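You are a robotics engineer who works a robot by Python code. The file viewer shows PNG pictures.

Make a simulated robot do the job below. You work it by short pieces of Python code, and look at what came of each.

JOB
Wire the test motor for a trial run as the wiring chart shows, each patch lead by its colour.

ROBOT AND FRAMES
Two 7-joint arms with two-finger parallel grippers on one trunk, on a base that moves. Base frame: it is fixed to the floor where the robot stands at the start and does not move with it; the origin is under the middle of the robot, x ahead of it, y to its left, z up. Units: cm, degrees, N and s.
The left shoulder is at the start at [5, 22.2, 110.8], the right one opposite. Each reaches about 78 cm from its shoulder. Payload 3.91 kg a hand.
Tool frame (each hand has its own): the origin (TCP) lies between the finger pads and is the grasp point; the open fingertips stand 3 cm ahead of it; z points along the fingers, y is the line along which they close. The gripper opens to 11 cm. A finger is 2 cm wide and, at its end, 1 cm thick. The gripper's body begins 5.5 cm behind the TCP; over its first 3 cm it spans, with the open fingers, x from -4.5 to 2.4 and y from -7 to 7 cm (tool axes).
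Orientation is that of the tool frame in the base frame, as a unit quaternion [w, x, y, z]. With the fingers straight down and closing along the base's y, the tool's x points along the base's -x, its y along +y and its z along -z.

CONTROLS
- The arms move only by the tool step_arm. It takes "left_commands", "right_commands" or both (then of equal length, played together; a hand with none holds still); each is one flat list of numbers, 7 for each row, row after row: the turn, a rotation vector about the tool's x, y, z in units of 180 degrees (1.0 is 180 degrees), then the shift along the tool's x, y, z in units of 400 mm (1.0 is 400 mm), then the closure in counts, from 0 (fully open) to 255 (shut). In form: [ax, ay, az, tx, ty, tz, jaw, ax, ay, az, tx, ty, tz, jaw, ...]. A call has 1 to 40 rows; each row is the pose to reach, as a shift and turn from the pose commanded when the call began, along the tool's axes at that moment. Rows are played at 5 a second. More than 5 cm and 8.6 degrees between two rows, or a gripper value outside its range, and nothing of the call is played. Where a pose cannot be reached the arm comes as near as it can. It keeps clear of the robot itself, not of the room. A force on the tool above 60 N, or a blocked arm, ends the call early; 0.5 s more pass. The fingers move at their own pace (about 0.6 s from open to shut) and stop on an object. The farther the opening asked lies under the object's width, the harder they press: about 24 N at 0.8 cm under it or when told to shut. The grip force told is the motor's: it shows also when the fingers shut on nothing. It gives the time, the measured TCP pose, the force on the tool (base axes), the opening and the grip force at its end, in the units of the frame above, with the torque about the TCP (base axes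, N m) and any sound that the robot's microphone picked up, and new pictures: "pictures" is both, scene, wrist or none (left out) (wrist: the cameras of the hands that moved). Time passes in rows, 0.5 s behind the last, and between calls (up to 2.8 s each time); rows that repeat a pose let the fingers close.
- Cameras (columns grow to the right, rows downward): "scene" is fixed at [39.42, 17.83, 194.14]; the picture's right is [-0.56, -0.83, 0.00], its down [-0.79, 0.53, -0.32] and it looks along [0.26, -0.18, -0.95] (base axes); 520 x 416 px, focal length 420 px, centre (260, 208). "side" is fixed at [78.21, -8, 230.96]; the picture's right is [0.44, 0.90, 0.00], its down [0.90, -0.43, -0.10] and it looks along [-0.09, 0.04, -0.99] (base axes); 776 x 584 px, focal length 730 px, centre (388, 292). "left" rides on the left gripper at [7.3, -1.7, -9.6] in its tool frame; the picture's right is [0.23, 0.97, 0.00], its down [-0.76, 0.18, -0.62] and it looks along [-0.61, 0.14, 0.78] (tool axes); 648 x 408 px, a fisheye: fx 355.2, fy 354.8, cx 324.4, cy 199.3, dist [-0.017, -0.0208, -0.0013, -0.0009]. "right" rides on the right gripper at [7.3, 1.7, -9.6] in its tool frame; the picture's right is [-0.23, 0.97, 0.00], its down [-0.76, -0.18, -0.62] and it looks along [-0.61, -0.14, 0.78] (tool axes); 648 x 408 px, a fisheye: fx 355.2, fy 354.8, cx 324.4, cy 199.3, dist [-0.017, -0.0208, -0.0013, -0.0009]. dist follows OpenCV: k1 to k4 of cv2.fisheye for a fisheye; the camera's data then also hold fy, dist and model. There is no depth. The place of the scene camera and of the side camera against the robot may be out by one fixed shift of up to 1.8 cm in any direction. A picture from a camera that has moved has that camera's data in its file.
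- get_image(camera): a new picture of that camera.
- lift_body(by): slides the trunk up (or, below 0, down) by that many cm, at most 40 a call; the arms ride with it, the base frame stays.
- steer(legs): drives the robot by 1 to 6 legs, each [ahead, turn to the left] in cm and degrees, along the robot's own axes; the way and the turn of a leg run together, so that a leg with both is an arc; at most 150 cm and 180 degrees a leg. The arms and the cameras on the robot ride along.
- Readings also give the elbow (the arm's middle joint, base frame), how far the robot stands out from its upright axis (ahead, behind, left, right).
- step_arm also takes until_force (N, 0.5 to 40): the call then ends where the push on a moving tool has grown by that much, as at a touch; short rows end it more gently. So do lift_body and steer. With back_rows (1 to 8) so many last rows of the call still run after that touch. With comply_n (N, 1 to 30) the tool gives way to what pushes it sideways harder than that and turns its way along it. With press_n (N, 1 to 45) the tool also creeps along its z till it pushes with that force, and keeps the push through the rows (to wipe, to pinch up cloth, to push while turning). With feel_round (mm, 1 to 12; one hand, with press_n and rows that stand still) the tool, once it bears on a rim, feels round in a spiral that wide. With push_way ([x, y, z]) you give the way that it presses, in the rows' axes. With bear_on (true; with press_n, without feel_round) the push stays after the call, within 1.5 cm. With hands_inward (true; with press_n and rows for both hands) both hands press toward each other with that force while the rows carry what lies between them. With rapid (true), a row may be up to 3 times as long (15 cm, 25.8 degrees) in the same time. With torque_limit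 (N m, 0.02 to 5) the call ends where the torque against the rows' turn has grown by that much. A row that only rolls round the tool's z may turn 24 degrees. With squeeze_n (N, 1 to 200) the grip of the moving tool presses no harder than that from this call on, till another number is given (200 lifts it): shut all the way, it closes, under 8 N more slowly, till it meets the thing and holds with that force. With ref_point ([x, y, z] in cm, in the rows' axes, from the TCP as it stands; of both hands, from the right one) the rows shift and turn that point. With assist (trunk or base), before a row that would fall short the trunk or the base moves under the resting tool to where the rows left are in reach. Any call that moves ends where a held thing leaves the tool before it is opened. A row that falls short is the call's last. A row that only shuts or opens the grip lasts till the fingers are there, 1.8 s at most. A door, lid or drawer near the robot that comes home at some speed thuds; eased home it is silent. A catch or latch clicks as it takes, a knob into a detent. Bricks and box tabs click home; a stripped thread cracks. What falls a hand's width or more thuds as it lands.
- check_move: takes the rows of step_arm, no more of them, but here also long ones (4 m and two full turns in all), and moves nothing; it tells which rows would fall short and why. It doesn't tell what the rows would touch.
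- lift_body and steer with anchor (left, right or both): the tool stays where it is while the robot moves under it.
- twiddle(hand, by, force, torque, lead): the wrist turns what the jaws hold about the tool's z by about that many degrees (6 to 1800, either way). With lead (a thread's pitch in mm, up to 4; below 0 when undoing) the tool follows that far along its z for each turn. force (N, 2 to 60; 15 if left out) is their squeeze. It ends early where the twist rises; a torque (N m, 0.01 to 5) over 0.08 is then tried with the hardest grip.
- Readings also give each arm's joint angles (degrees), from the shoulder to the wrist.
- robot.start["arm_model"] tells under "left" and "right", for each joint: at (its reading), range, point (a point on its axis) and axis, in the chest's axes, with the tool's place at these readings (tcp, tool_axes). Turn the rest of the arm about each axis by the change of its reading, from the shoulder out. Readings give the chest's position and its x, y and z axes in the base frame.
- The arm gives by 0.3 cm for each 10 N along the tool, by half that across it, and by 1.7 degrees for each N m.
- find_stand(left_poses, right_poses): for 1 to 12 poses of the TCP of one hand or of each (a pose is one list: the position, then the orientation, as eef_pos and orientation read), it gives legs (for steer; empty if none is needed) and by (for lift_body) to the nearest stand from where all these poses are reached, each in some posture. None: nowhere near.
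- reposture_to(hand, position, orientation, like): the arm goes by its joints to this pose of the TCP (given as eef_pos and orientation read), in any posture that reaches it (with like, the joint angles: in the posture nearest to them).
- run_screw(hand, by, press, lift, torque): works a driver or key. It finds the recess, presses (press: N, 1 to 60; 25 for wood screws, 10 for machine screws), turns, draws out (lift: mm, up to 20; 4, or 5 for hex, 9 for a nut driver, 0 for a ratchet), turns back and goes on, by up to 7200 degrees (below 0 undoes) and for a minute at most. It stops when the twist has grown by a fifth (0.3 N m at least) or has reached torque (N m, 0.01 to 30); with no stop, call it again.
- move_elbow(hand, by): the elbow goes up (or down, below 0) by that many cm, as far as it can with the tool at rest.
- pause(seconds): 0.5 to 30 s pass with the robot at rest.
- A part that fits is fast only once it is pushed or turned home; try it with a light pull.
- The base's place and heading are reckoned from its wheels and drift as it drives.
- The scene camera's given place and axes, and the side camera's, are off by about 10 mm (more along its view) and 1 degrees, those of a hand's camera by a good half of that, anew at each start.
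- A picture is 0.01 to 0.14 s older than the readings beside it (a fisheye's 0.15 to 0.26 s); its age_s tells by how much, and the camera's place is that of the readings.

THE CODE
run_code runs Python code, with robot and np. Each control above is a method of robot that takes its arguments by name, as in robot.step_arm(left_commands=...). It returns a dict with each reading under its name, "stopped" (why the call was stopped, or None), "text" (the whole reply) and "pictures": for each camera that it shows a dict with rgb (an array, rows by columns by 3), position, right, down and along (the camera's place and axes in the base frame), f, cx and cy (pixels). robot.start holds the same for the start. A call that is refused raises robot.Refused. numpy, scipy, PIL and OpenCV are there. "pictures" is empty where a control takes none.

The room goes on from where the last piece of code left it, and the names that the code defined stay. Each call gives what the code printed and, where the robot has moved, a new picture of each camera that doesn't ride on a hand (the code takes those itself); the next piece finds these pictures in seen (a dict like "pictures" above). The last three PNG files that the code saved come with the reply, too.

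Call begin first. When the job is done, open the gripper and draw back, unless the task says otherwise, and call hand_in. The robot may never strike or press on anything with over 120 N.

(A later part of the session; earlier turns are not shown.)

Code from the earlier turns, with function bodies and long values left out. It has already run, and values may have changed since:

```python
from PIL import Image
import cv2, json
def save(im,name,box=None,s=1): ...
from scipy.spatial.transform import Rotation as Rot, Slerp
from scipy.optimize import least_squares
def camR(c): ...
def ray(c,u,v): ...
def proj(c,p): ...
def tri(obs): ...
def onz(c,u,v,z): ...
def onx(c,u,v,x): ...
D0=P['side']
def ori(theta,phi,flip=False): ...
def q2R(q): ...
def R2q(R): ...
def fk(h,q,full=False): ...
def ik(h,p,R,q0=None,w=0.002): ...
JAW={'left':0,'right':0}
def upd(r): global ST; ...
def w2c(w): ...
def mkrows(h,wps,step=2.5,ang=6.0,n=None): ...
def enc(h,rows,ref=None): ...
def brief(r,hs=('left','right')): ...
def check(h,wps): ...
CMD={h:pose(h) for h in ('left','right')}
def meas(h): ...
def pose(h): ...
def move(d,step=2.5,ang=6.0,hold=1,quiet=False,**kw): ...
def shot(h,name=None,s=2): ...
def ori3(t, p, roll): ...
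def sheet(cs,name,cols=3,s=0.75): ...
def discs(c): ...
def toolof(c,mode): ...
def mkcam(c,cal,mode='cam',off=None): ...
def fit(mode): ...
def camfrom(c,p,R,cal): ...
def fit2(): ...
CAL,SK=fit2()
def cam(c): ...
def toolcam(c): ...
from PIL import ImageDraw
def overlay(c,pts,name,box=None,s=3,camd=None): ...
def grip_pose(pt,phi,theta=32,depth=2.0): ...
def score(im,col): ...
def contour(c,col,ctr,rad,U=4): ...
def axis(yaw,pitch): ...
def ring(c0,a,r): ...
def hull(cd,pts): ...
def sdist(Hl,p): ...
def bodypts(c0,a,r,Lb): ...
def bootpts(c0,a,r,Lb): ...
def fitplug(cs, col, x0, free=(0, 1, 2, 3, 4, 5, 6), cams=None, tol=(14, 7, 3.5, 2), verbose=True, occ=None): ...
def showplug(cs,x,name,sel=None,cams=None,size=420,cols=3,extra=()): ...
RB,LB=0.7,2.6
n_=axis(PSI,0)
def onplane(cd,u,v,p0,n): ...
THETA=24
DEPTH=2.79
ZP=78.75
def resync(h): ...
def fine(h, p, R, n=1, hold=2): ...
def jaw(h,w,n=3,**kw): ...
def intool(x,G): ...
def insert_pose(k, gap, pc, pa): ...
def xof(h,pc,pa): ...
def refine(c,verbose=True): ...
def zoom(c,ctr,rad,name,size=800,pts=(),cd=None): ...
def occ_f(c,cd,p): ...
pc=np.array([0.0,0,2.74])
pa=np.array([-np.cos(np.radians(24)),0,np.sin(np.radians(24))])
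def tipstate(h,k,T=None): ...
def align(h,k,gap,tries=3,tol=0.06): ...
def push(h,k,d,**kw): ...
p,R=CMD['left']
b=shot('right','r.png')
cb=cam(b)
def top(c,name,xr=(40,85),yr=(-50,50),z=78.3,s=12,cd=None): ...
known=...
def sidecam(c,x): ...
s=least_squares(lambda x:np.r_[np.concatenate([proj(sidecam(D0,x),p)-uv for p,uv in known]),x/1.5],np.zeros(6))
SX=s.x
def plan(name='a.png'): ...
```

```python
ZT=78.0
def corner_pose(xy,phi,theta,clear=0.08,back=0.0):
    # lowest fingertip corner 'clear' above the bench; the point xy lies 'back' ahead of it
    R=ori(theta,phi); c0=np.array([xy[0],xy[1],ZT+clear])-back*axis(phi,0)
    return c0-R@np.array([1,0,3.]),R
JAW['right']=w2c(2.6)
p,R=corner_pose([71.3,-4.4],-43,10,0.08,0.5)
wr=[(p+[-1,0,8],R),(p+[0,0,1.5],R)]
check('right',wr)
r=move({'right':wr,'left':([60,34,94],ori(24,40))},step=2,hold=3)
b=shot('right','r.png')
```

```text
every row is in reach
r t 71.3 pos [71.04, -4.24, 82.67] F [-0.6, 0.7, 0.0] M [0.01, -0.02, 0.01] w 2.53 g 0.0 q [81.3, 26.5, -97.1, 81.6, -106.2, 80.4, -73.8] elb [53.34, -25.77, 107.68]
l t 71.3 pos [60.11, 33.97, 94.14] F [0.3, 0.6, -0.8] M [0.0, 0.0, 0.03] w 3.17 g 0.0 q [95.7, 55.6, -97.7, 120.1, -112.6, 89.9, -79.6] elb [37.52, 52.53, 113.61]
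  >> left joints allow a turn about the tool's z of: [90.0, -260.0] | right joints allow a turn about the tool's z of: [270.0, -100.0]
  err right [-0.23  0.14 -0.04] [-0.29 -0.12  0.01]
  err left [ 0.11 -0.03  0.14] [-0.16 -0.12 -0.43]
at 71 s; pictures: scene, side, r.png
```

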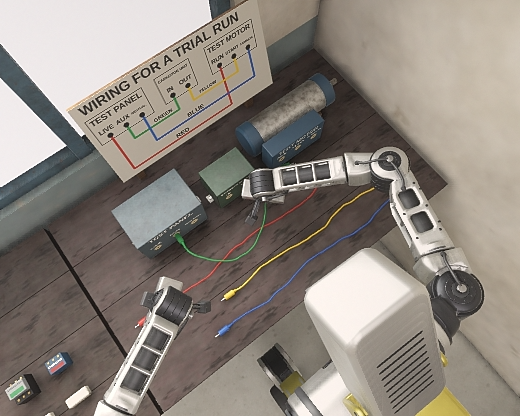

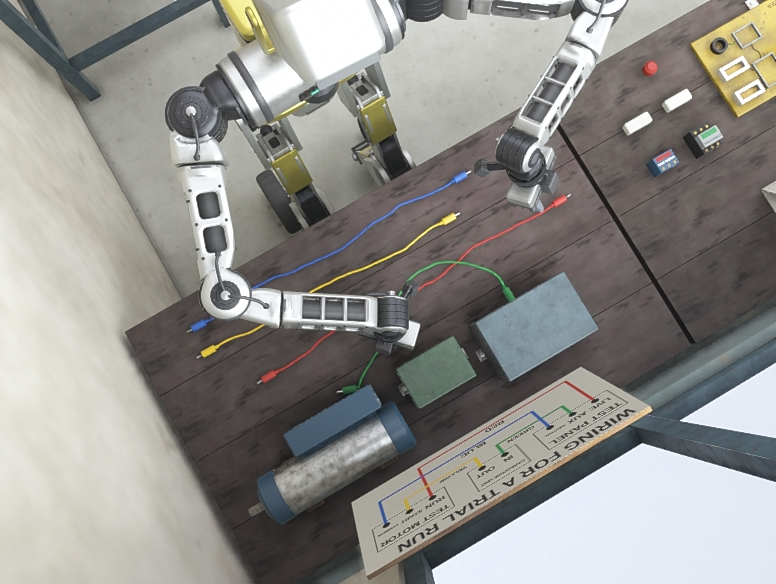

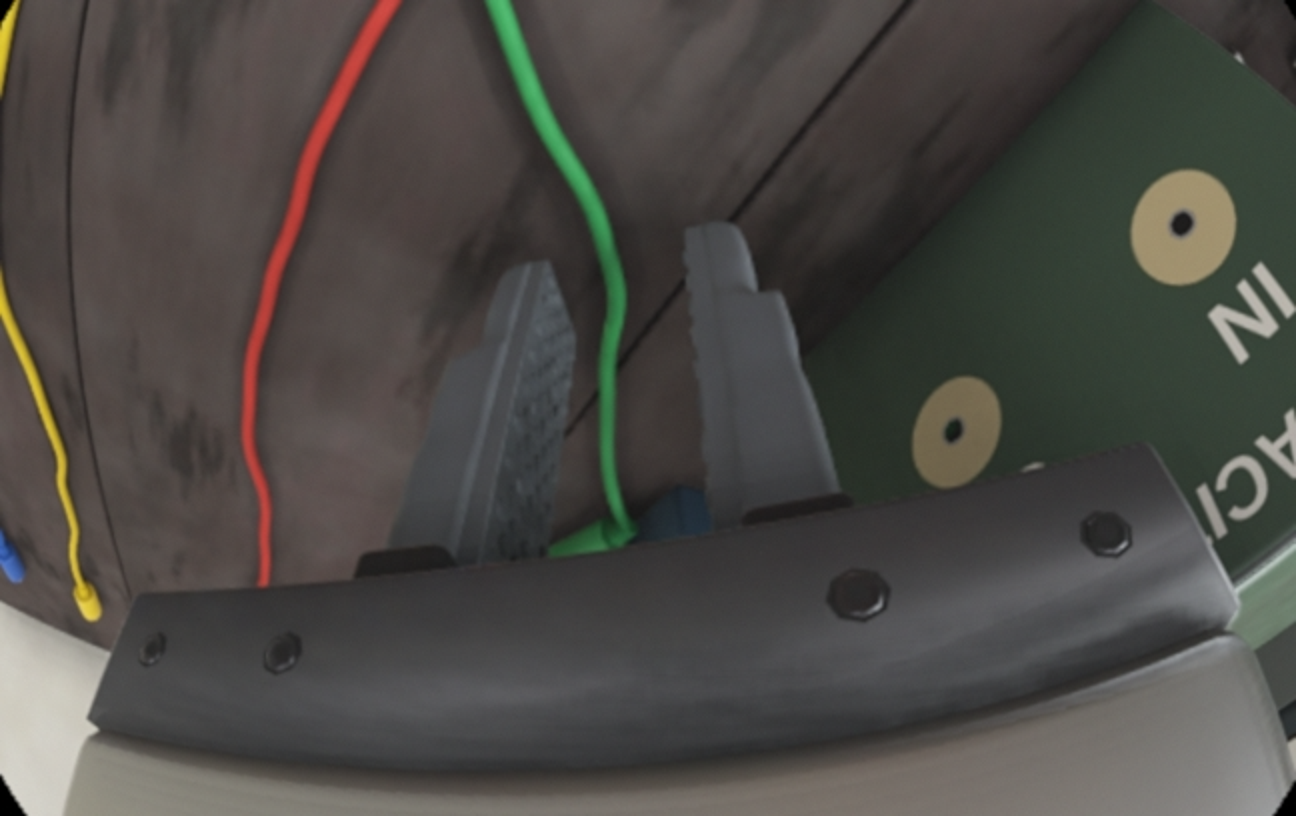

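```python
resync('right')
r=move({'right':(p+[0,0,0.5],R)},step=0.5,hold=1,quiet=True)
r=move({'right':(p+[0,0,-0.15],R)},step=0.1,hold=1,until_force=3)
pm,Rm=meas('right'); print('corner',pm+Rm@np.array([1,0,3.]))
r=jaw('right',0,5)
b=shot('right','l.png')
if r['right_gripper_width']>0.15:
    p,R=CMD['right']
    r=move({'right':[(p+[0,0,1.5],R),([66.5,-2.5,82.8],ori(10,-50)),([63.5,0,82.8],ori(10,-62))]},step=0.8,ang=3,hold=3)
b=shot('right','r.png');plan()
```

```text
r t 74.0 pos [71.43, -4.48, 81.11] F [-0.8, -0.5, 1.4] M [0.02, -0.02, 0.02] w 2.55 g 0.1 q [79.8, 25.7, -97.8, 79.3, -107.0, 79.1, -74.7] elb [52.96, -25.31, 106.8]
  >> right joints allow a turn about the tool's z of: [270.0, -100.0]
  err right [ 0.16 -0.1   0.05] [ 0.18 -0.18 -0.03]
corner [71.09 -4.18 77.98]
r t 75.4 pos [71.47, -4.45, 81.11] F [1.8, 1.9, 2.3] M [0.07, 0.0, -0.01] w 0.32 g 24.2 q [79.8, 25.8, -97.5, 79.0, -106.5, 79.0, -75.1] elb [52.96, -25.31, 106.8]
  >> right joints allow a turn about the tool's z of: [270.0, -100.0]
r t 79.0 pos [63.63, -0.12, 82.82] F [0.1, 0.2, 0.4] M [0.01, 0.0, 0.0] w 0.32 g 24.0 q [79.7, 23.6, -96.2, 94.0, -106.7, 88.0, -40.2] elb [53.56, -24.3, 106.55]
  >> right joints allow a turn about the tool's z of: [230.0, -130.0]
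  err right [ 0.13 -0.12  0.02] [0.13 0.16 0.23]
at 79 s; pictures: scene, side, l.png, r.png, a.png
```

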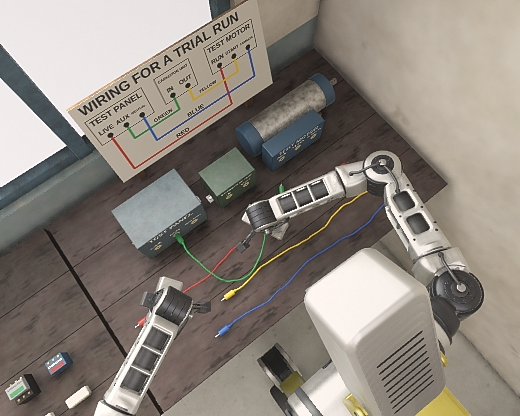

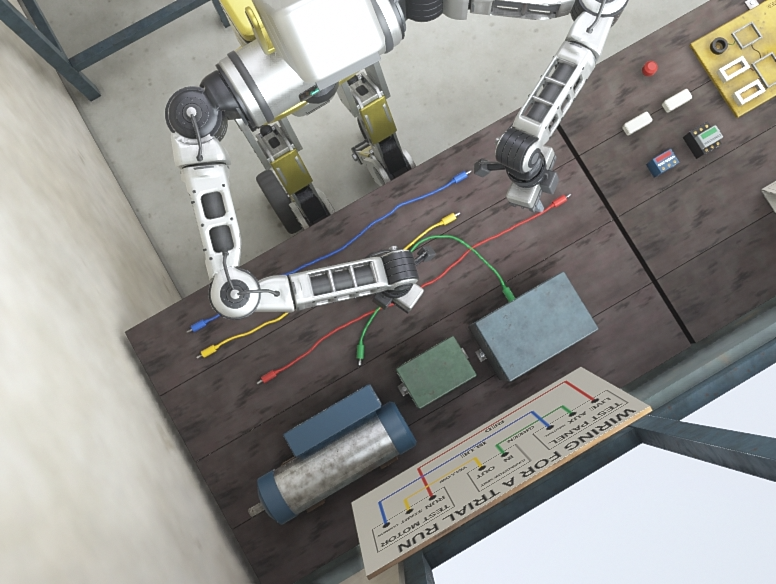

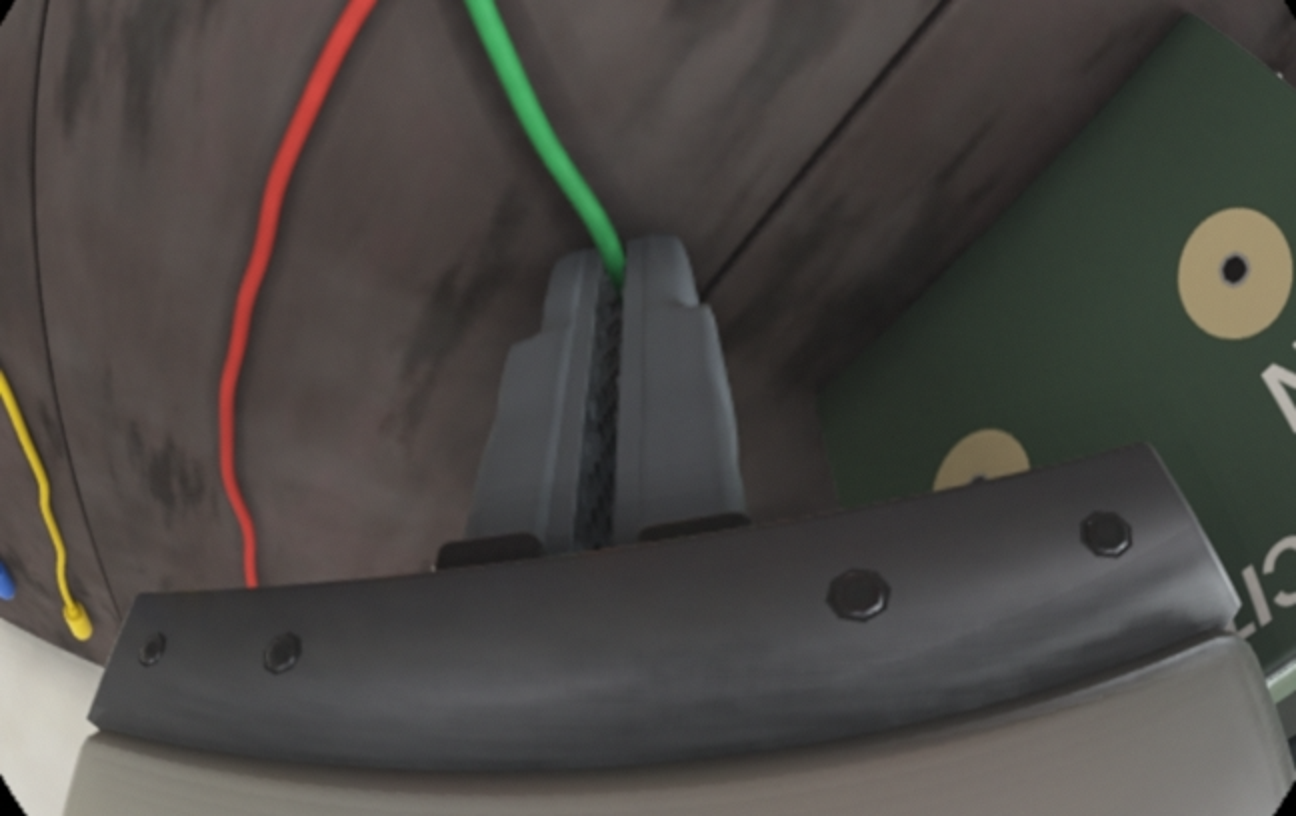

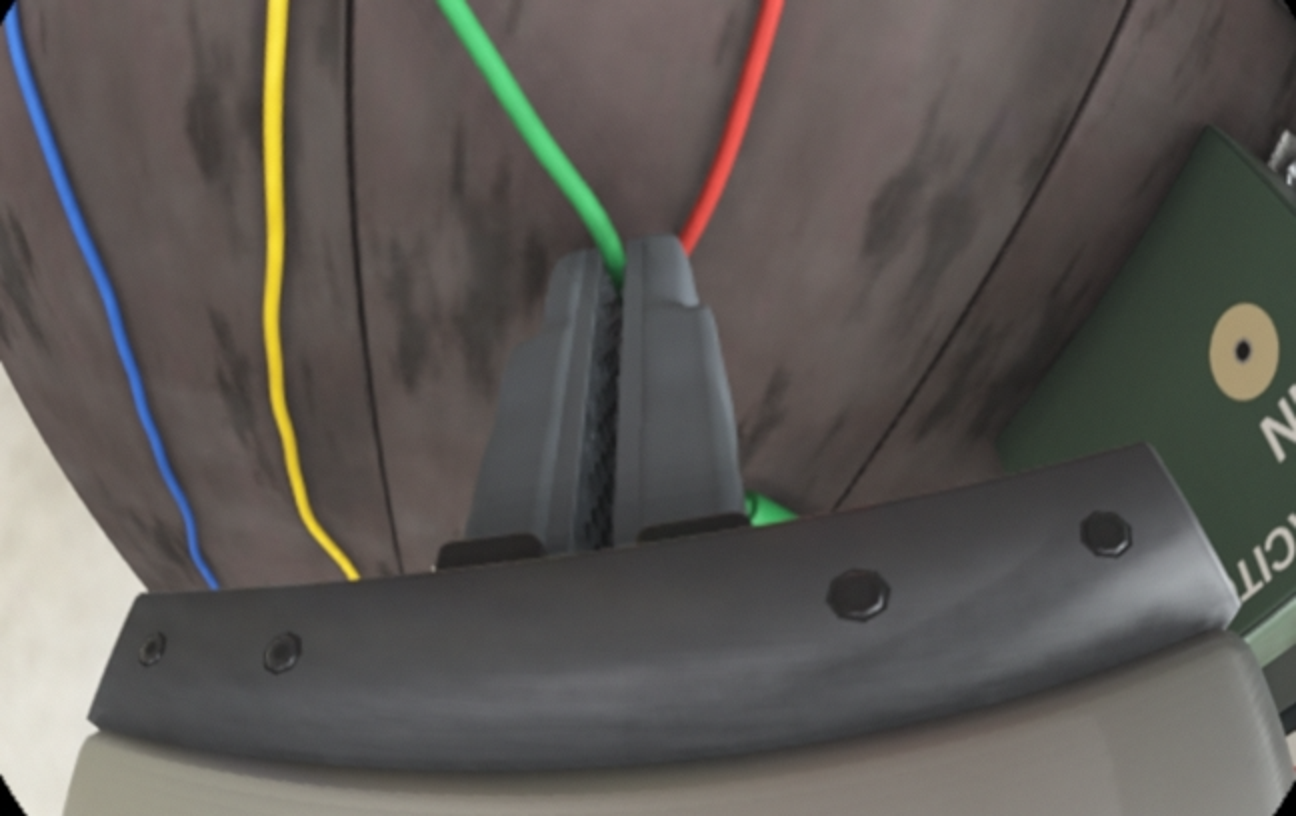

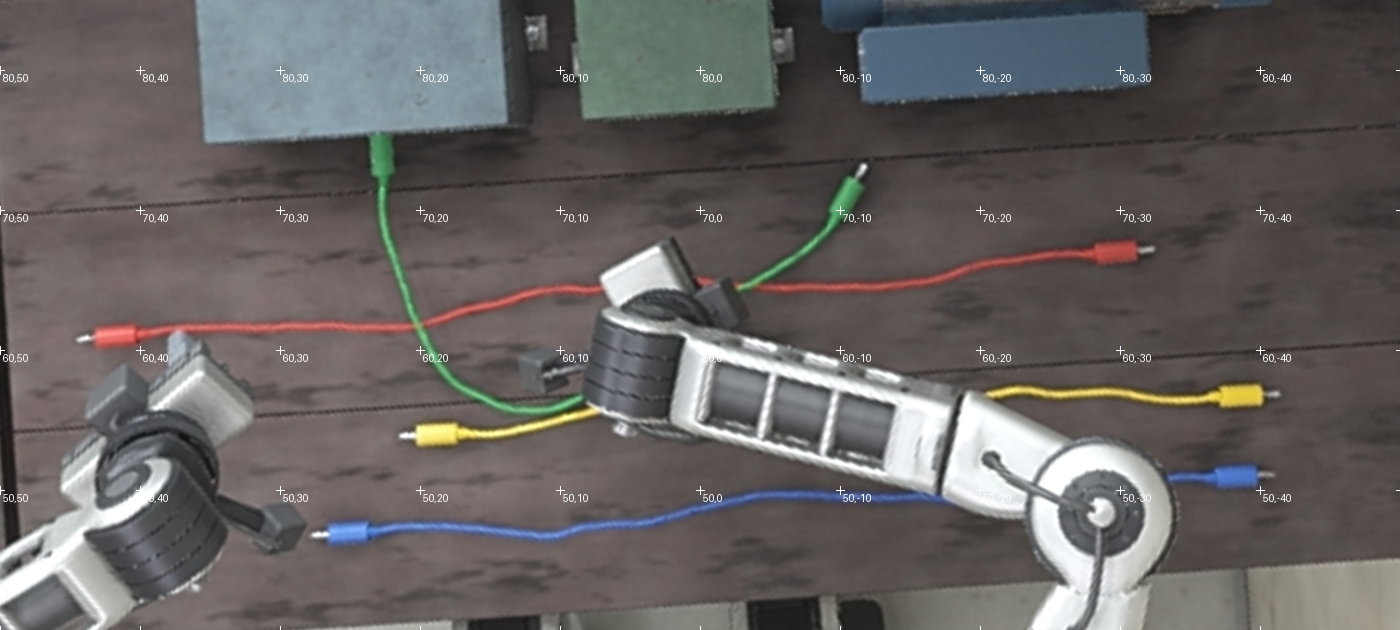

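```python
p,R=CMD['right']
move({'right':(p+[0,0,-1.0],R)},step=0.5,quiet=True)
jaw('right',2.2,3)
p,R=CMD['right']
move({'right':(p+[0,0,6],R)},step=1.5,quiet=True)
JAW['right']=w2c(3.6);JAW['left']=w2c(3.6)
wr=[grip_pose([69.5,-9.5,ZP+6],-33,THETA,DEPTH)]
wl=[([56,24,92],ori(24,70)),grip_pose([54,18.8,ZP+5],90,THETA,DEPTH)]
check('left',wl)
move({'right':wr},hold=2)
r=move({'left':wl},hold=3)
b=shot('right','r.png');a=shot('left','l.png');plan()
```

```text
r t 80.6 pos [63.57, -0.19, 81.84] F [0.3, -0.7, 0.1] M [0.01, 0.04, -0.01] w 2.19 g 0.1 q [78.7, 23.5, -96.8, 93.3, -107.6, 87.0, -40.4] elb [53.61, -24.02, 106.23]
  >> right joints allow a turn about the tool's z of: [230.0, -130.0]
every row is in reach
r t 83.6 pos [68.67, -9.07, 87.28] F [0.9, -0.5, 0.7] M [0.04, 0.0, 0.0] w 3.6 g 0.0 q [88.0, 37.0, -102.1, 103.0, -117.7, 84.7, -71.5] elb [51.32, -31.01, 111.47]
  >> right joints allow a turn about the tool's z of: [270.0, -100.0]
  err right [ 0.12 -0.19 -0.02] [ 0.23  0.08 -0.14]
l t 86.1 pos [54.03, 17.55, 86.33] F [0.6, 0.8, 0.0] M [-0.02, 0.01, 0.02] w 3.57 g 0.1 q [90.7, 17.2, -106.9, 106.8, -96.5, 98.0, -4.7] elb [49.56, 37.17, 111.88]
  >> left joints allow a turn about the tool's z of: [160.0, -180.0]
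  err left [ 0.03 -0.12  0.03] [ 0.05 -0.26 -0.18]
at 86 s; pictures: scene, side, r.png, l.png, a.png
```

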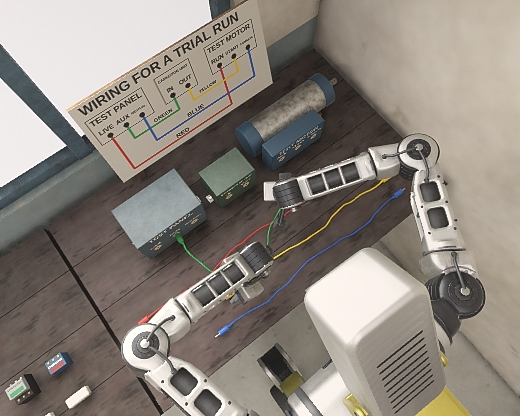

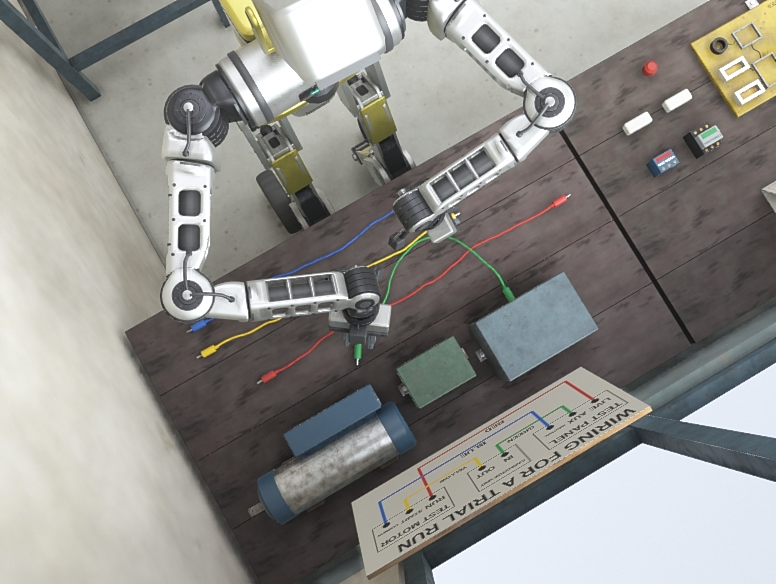

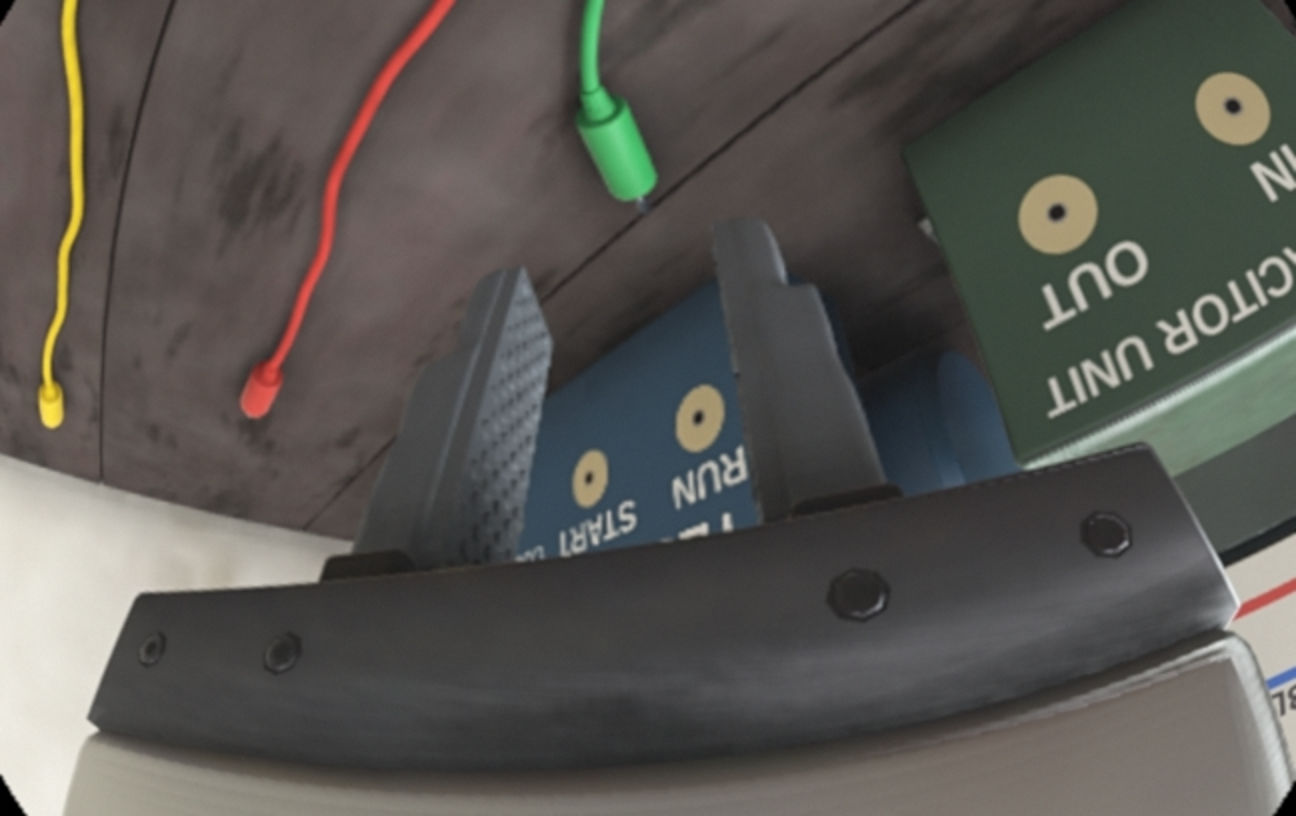

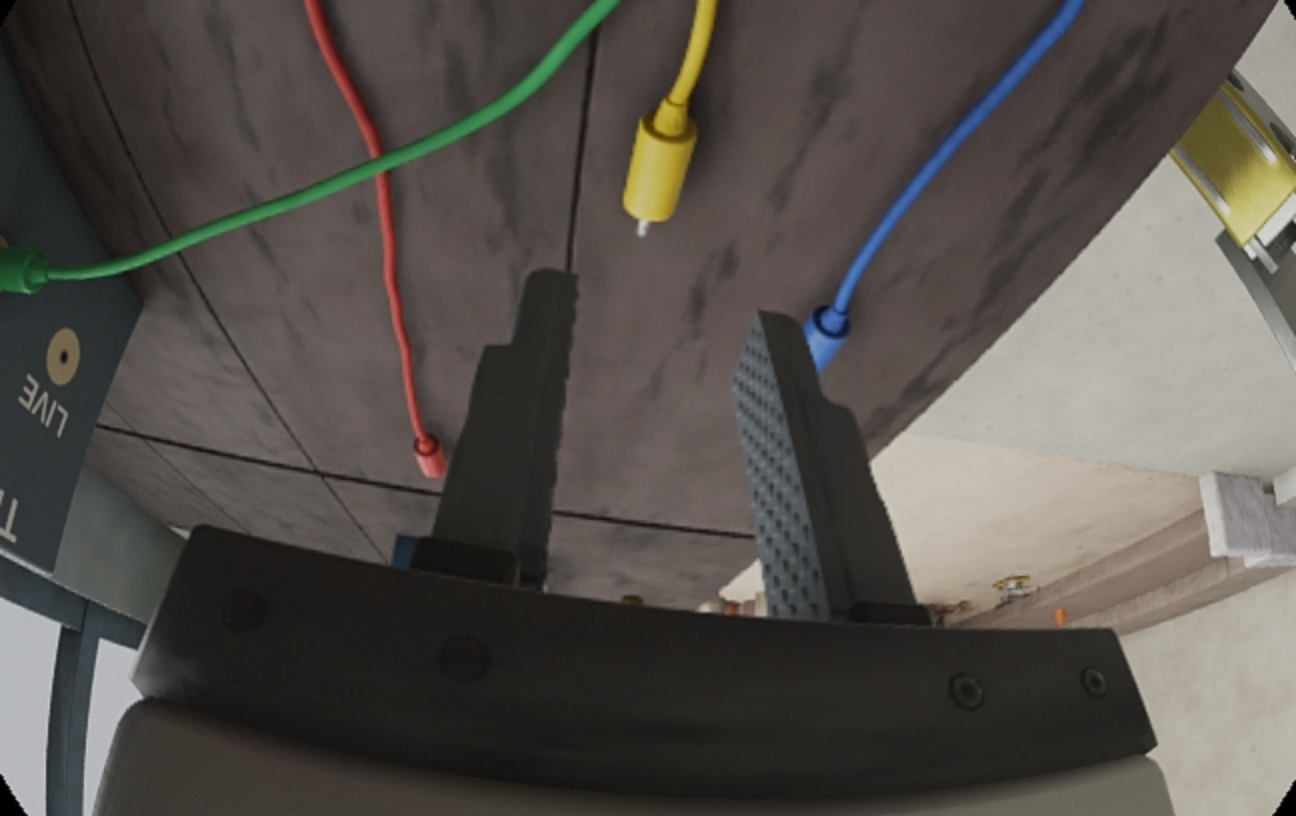

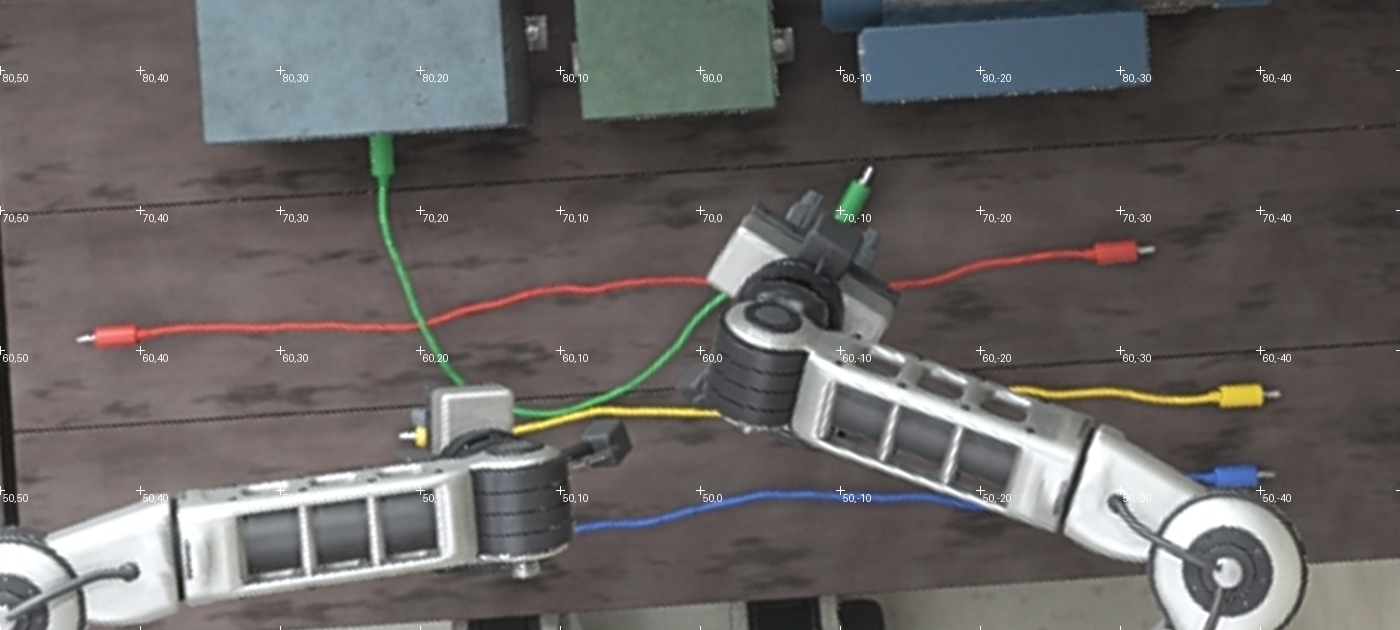

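```python
ZP=78.72
def locate(c,col,uv,yaw,cd=None):
    cd=cd or cam(c); p=onz(cd,uv[0],uv[1],ZP)
    best=None
    x,sel=fitplug([c],col,[*p,yaw,0,RB,LB],free=(0,1,3),tol=(9,6,3,2),cams=[cd],occ=occ_both)
    return x,sel
def occ_both(c,cd,p):
    w=c['w']/2; m=np.zeros(len(p),bool); tc=toolcam(c)
    sg=-1 if c['hand']=='left' else 1
    for s_ in ((sg,) if w<0.9 else (1,-1)):
        B=np.array([[x,s_*y,z] for x in(-1,1) for y in(w-0.02,w+1) for z in(-3,3)])
        m|=sdist(hull(tc,B),p)<2.5
    return m
def hover(h,col,x,dz=2.0,name=None):
    p,R=grip_pose(x[:3]+[0,0,dz],x[3],THETA,DEPTH)
    resync(h); move({h:(p,R)},step=1.5,ang=5,hold=3,quiet=True)
    c=shot(h); x2,sel=fitplug([c],col,x,free=(0,1,3),tol=(6,3,2),occ=occ_both)
    if name: showplug([c],x2,name,sel,size=500)
    return x2
yL,_=locate(a,'y',(330,84),90); gR,_=locate(b,'g',(309,75),-30)
yL=hover('left','y',yL,2.0,'l.png'); gR=hover('right','g',gR,2.0,'r.png')
```

```text
plug [54.42 18.96 78.72 92.14  0.    0.7   2.6 ] rms 0.38 [110]
plug [ 71.03 -10.71  78.72 -28.87   0.     0.7    2.6 ] rms 0.63 [101]
plug [54.42 19.   78.72 92.21  0.    0.7   2.6 ] rms 0.41 [116]
plug [ 71.03 -10.71  78.72 -29.17   0.     0.7    2.6 ] rms 0.51 [126]
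at 89 s; pictures: scene, side, l.png, r.png
```

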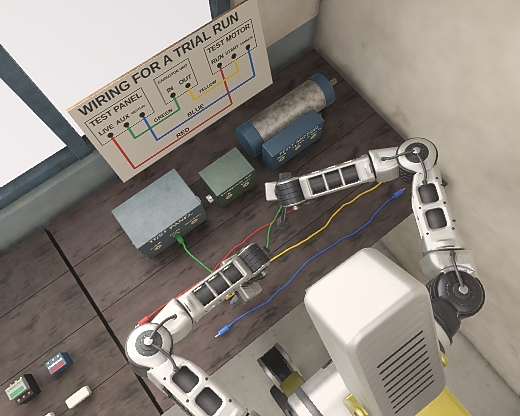

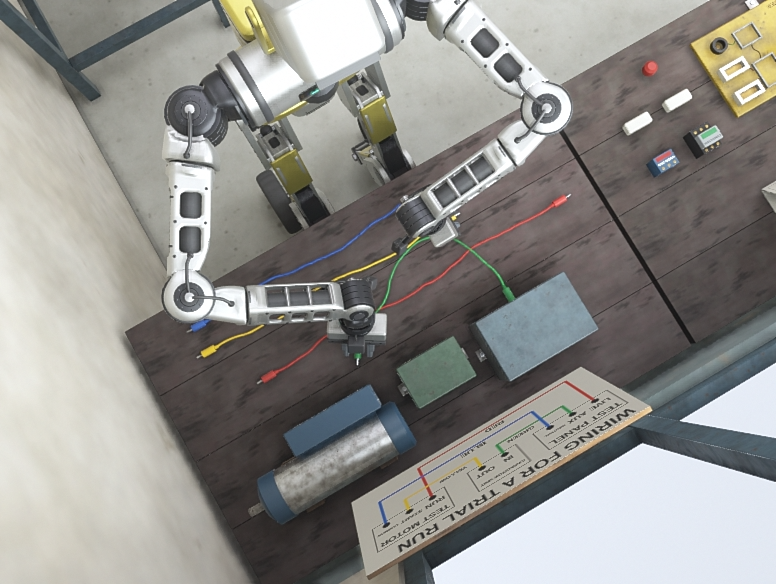

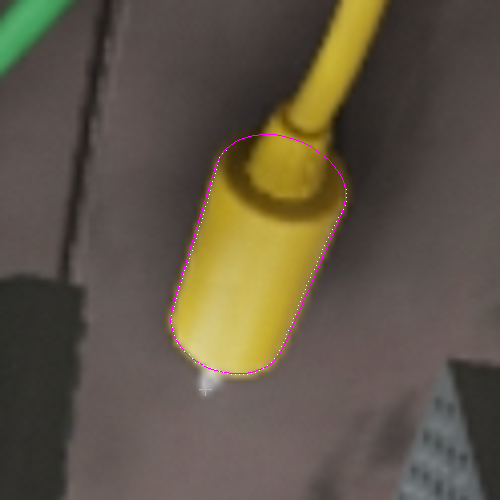

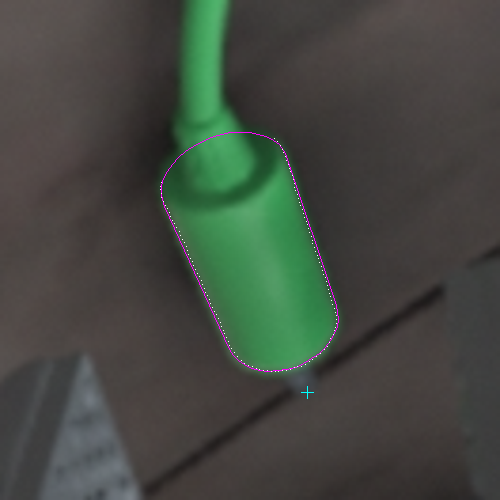

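```python
HELD={}
def inhand(h,col,fwd=None,name=None,c=None):
    c=c or shot(h); R=ori(THETA,0); p=-DEPTH*R[:,2]; cd=camfrom(c,p,R,CAL)
    xa,sel=fitplug([c],col,[0,0,0,0,0,RB,LB],free=(0,1,2,4),cams=[cd],tol=(7,4,2),occ=occ_both)
    x=xa
    if fwd is not None:
        x=xa.copy(); x[0]=fwd
        x,sel=fitplug([c],col,x,free=(1,2,4),cams=[cd],tol=(4,2),occ=occ_both)
    if name: showplug([c],x,name,sel,cams=[cd],size=500)
    HELD[h]=dict(x=x,xa=xa,pc=R.T@(x[:3]-p),pa=R.T@axis(x[3],x[4]))
    return x
def pick(h,col,x,lift=3,name=None):
    p,R=grip_pose(x[:3],x[3],THETA,DEPTH); p[2]=81.17
    resync(h); move({h:(p+[0,0,0.6],R)},step=0.7,hold=2,quiet=True)
    resync(h); r=move({h:(p,R)},step=0.15,hold=2,quiet=True,until_force=4)
    pm,Rm=meas(h); print('at',pm-p,'F',r[h+'_contact_force'])
    JAW[h]=w2c(1.9); move({h:CMD[h]},hold=1,quiet=True)
    JAW[h]=255.; r=move({h:CMD[h]},hold=4,quiet=True)
    pm,Rm=meas(h); fwd=(x[:3]-(pm+DEPTH*Rm[:,2]))@axis(x[3],0)
    print('closed w',r[h+'_gripper_width'],'g',r[h+'_grasp_force'],'F',r[h+'_contact_force'],'fwd',round(fwd,2))
    r=move({h:(CMD[h][0]+[0,0,lift],CMD[h][1])},step=1,hold=2,quiet=True)
    print('lifted w',r[h+'_gripper_width'])
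    HELD[h+'fwd']=fwd
    return inhand(h,col,fwd,name)
pick('left','y',yL,1.0,'l.png')
p,R=CMD['left']
r=move({'left':[(p+[-3,0,1],R),(p+[-8,-2,6],R)]},step=1,hold=1)
pick('right','g',gR,3,'r.png')
plan()
```

```text
at [-0.05 -0.03  0.3 ] F [0.3, -0.5, -0.4]
closed w 1.27 g 24.5 F [0.3, 0.8, 0.4] fwd 0.04
lifted w 1.27
plug [-0.41 -0.11  0.21  0.   -0.87  0.7   2.6 ] rms 0.28 [54]
plug [ 0.04  0.   -0.08  0.    0.41  0.7   2.6 ] rms 0.34 [55]
l t 97.4 pos [46.29, 15.9, 88.2] F [0.4, 0.2, 0.2] M [0.03, -0.01, 0.0] w 1.27 g 23.8 q [92.2, 14.4, -106.7, 120.0, -90.8, 98.7, 13.0] elb [50.0, 35.62, 113.41]
  >> left joints allow a turn about the tool's z of: [180.0, -160.0]
  err left [-0.17  0.04  0.03] [-0.04 -0.34 -0.11]
at [-0.04 -0.01 -0.06] F [0.3, -0.4, 1.9]
closed w 1.28 g 24.6 F [1.1, 0.6, 2.1] fwd 0.18
lifted w 1.28
plug [-0.36  0.24  0.52  0.    0.15  0.7   2.6 ] rms 0.36 [54]
plug [0.18 0.1  0.13 0.   1.32 0.7  2.6 ] rms 0.43 [53]
at 103 s; pictures: scene, side, l.png, r.png, a.png
```

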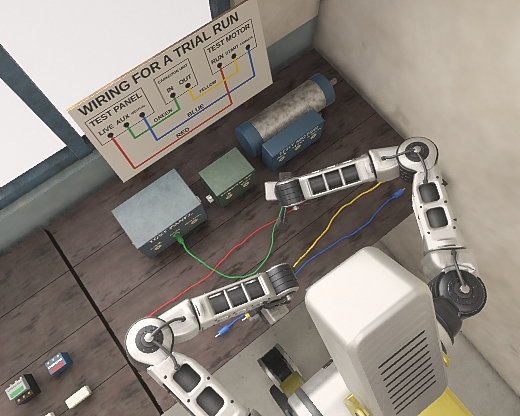

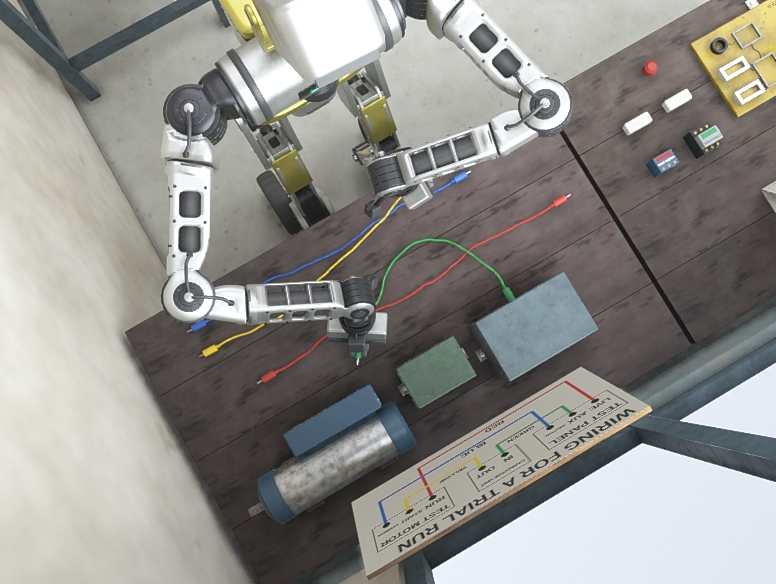

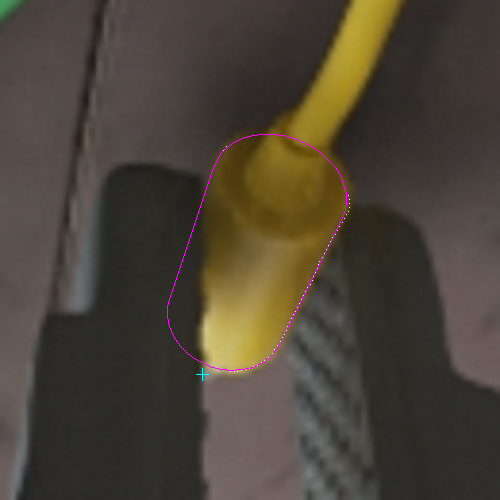

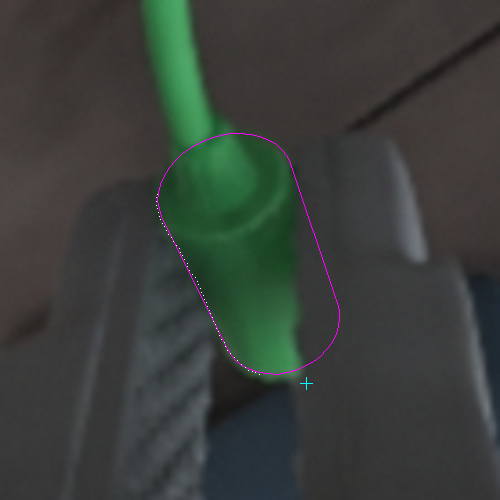

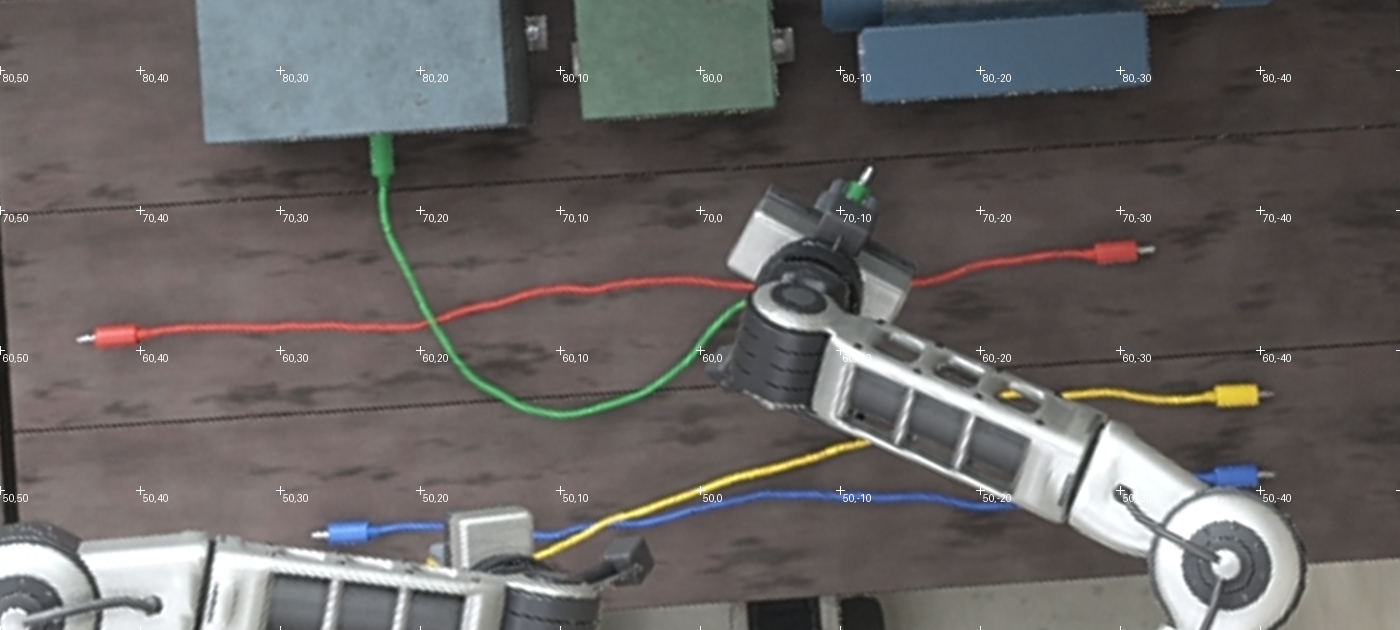

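```python
def use(h):
    global pc,pa
    pc=HELD[h]['pc'];pa=HELD[h]['pa']
def enter(h,k,col):
    use(h); p,R=insert_pose(k,1.5,pc,pa)
    move({h:(p,R)},step=1.2,ang=4,hold=2,quiet=True)
    inhand(h,col,HELD[h+'fwd'],'a.png'); use(h)
    align(h,k,0.45)
    p,R=CMD[h]; e,_=tipstate(h,k,CMD[h])
    r=move({h:(p+n_*(0.5-e[0]),R)},step=0.1,hold=2,until_force=4,quiet=True)
    e,an=tipstate(h,k); print('entered: tip',e,an,'F',r[h+'_contact_force'],r['stopped'] is not None)
    return e
use('right'); p,R=insert_pose('IN',3,pc,pa)
wr=[([68,-5,86],ori(24,-15)),(p,R)]
check('right',wr)
r=move({'right':wr},step=1.2,ang=4)
e=enter('right','IN','g')
b=shot('right','r.png')
```

```text
every row is in reach
r t 106.5 pos [69.91, 3.63, 85.43] F [0.6, 0.2, 0.1] M [0.01, -0.02, 0.02] w 1.28 g 23.4 q [84.9, 22.2, -102.1, 93.0, -119.2, 71.0, -99.6] elb [54.06, -23.67, 109.94]
  >> right joints allow a turn about the tool's z of: [300.0, -80.0]
  err right [ 0.02  0.12 -0.12] [-0.   -0.64 -0.06]
plug [-0.45  0.28  0.62  0.    0.5   0.7   2.6 ] rms 0.24 [54]
plug [0.18 0.12 0.17 0.   1.85 0.7  2.6 ] rms 0.33 [54]
refine right ['RUN'] [-0.04 -0.05  0.03 -0.03 -0.   -0.04] res 0.2
tip (in,left,up) [-0.55 -0.03  0.18] angles [-0.1  0. ]
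refine right ['RUN', 'START'] [ 0.03 -0.05  0.12 -0.08 -0.03  0.03] res 0.6
tip (in,left,up) [-0.55  0.01 -0.11] angles [ 0.06 -0.21]
refine right ['OUT', 'RUN'] [ 0.02 -0.18  0.1   0.   -0.02 -0.01] res 0.5
tip (in,left,up) [-0.38 -0.03 -0.01] angles [ 0.02 -0.1 ]
entered: tip [ 0.5   0.03 -0.04] [ 0.17 -0.23] F [-0.7, 2.1, 0.0] False
at 113 s; pictures: scene, side, a.png, r.png
```

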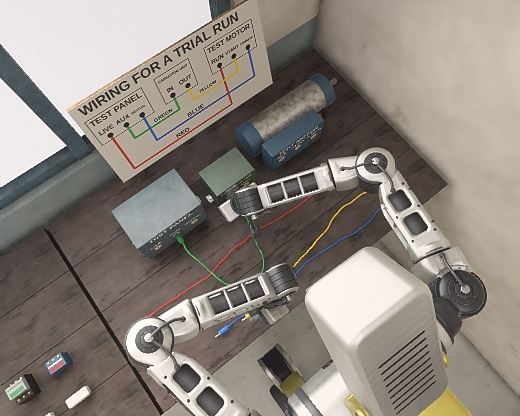

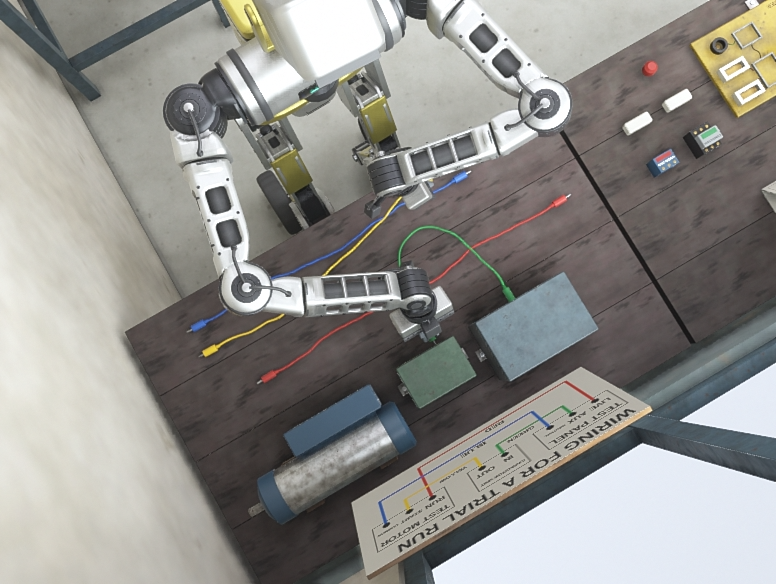

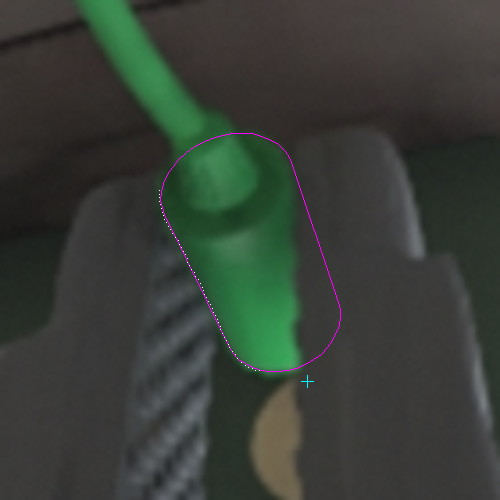

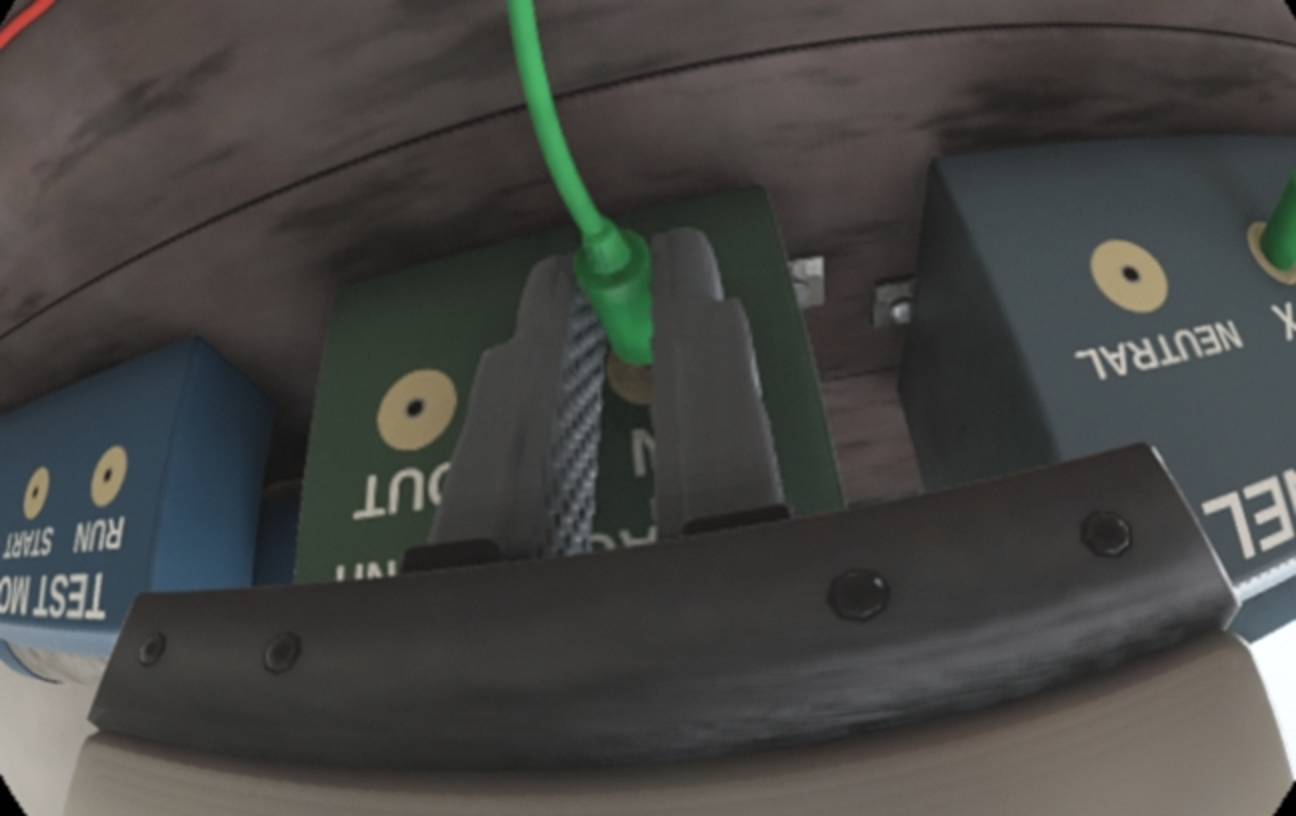

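```python
import io,contextlib
def push(h,k,d,**kw):
    p,R=CMD[h]
    with contextlib.redirect_stdout(io.StringIO()):
        r=move({h:(p+n_*d,R)},step=0.1,hold=3,quiet=True,**kw)
    e,an=tipstate(h,k); ex=[l for l in r['text'].split('\n') if 'heard' in l]
    f=np.array(r.get(h+'_mean force',r[h+'_contact_force']))
    print('push',round(d,2),'tip',e,an,'F',f,'w',r[h+'_gripper_width'],ex,r['stopped'] or '')
    return r,e,float(f@n_),bool(ex)
def seat(h,k):
    snap=False
    for d in (0.5,0.4,0.3,0.25,0.2,0.2,0.2,0.2):
        r,e,f,s=push(h,k,d); snap|=s
        if (snap and f<-13) or f<-20 or r['stopped']: break
    if not snap: print('NO SNAP'); return False
    r,e,f,s=push(h,k,f*0.04)
    for i in range(5):
        if f>1.5: break
        r,e,f,s=push(h,k,-0.1)
    print('pull',round(f,1),'depth',round(e[0],2))
    r,e,f,s=push(h,k,0.3)
    return e[0]>1.3
def release(h,up=[-4,0,5]):
    JAW[h]=w2c(3.0); move({h:CMD[h]},hold=3,quiet=True)
    p,R=CMD[h]
    r=move({h:[(p-3*R[:,2],R),(p-3*R[:,2]+up,R)]},step=1.5,hold=2,quiet=True)
ok=seat('right','IN')
if ok: release('right')
b=shot('right','r.png');plan()
```

```text
push 0.5 tip [ 0.86  0.12 -0.07] [ 0.17 -0.23] F [-2.73  1.7   1.78] w 1.28 [] 
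push 0.4 tip [ 1.07 -0.01 -0.04] [ 0.15 -0.7 ] F [-9.03  0.22  1.02] w 1.28 [] 
push 0.3 tip [ 1.11  0.11 -0.09] [ 0.12 -0.82] F [-13.76  -0.59   1.77] w 1.28 [] 
push 0.25 tip [ 1.47  0.15 -0.12] [ 0.15 -0.7 ] F [-12.53   0.04   1.45] w 1.28 ['heard: snap'] 
push 0.2 tip [ 1.55 -0.   -0.16] [ 0.01 -0.7 ] F [-12.91  -0.88   1.92] w 1.28 [] 
push 0.2 tip [ 1.55  0.   -0.16] [ 0.12 -0.93] F [-17.71  -1.66   2.43] w 1.28 [] 
push -0.71 tip [ 1.55 -0.   -0.15] [ 0.06 -0.11] F [-2.18  1.01 -0.42] w 1.28 [] 
push -0.1 tip [ 1.55 -0.01 -0.15] [ 0.08 -0.11] F [-0.76  2.91 -2.51] w 1.28 [] 
push -0.1 tip [ 1.56 -0.   -0.14] [ 0.17 -0.  ] F [ 1.45  2.68 -2.18] w 1.28 [] 
pull 1.6 depth 1.56
push 0.3 tip [ 1.55 -0.01 -0.15] [ 0.17 -0.23] F [-5.77  2.01  0.24] w 1.28 []
at 131 s; pictures: scene, side, r.png, a.png
```

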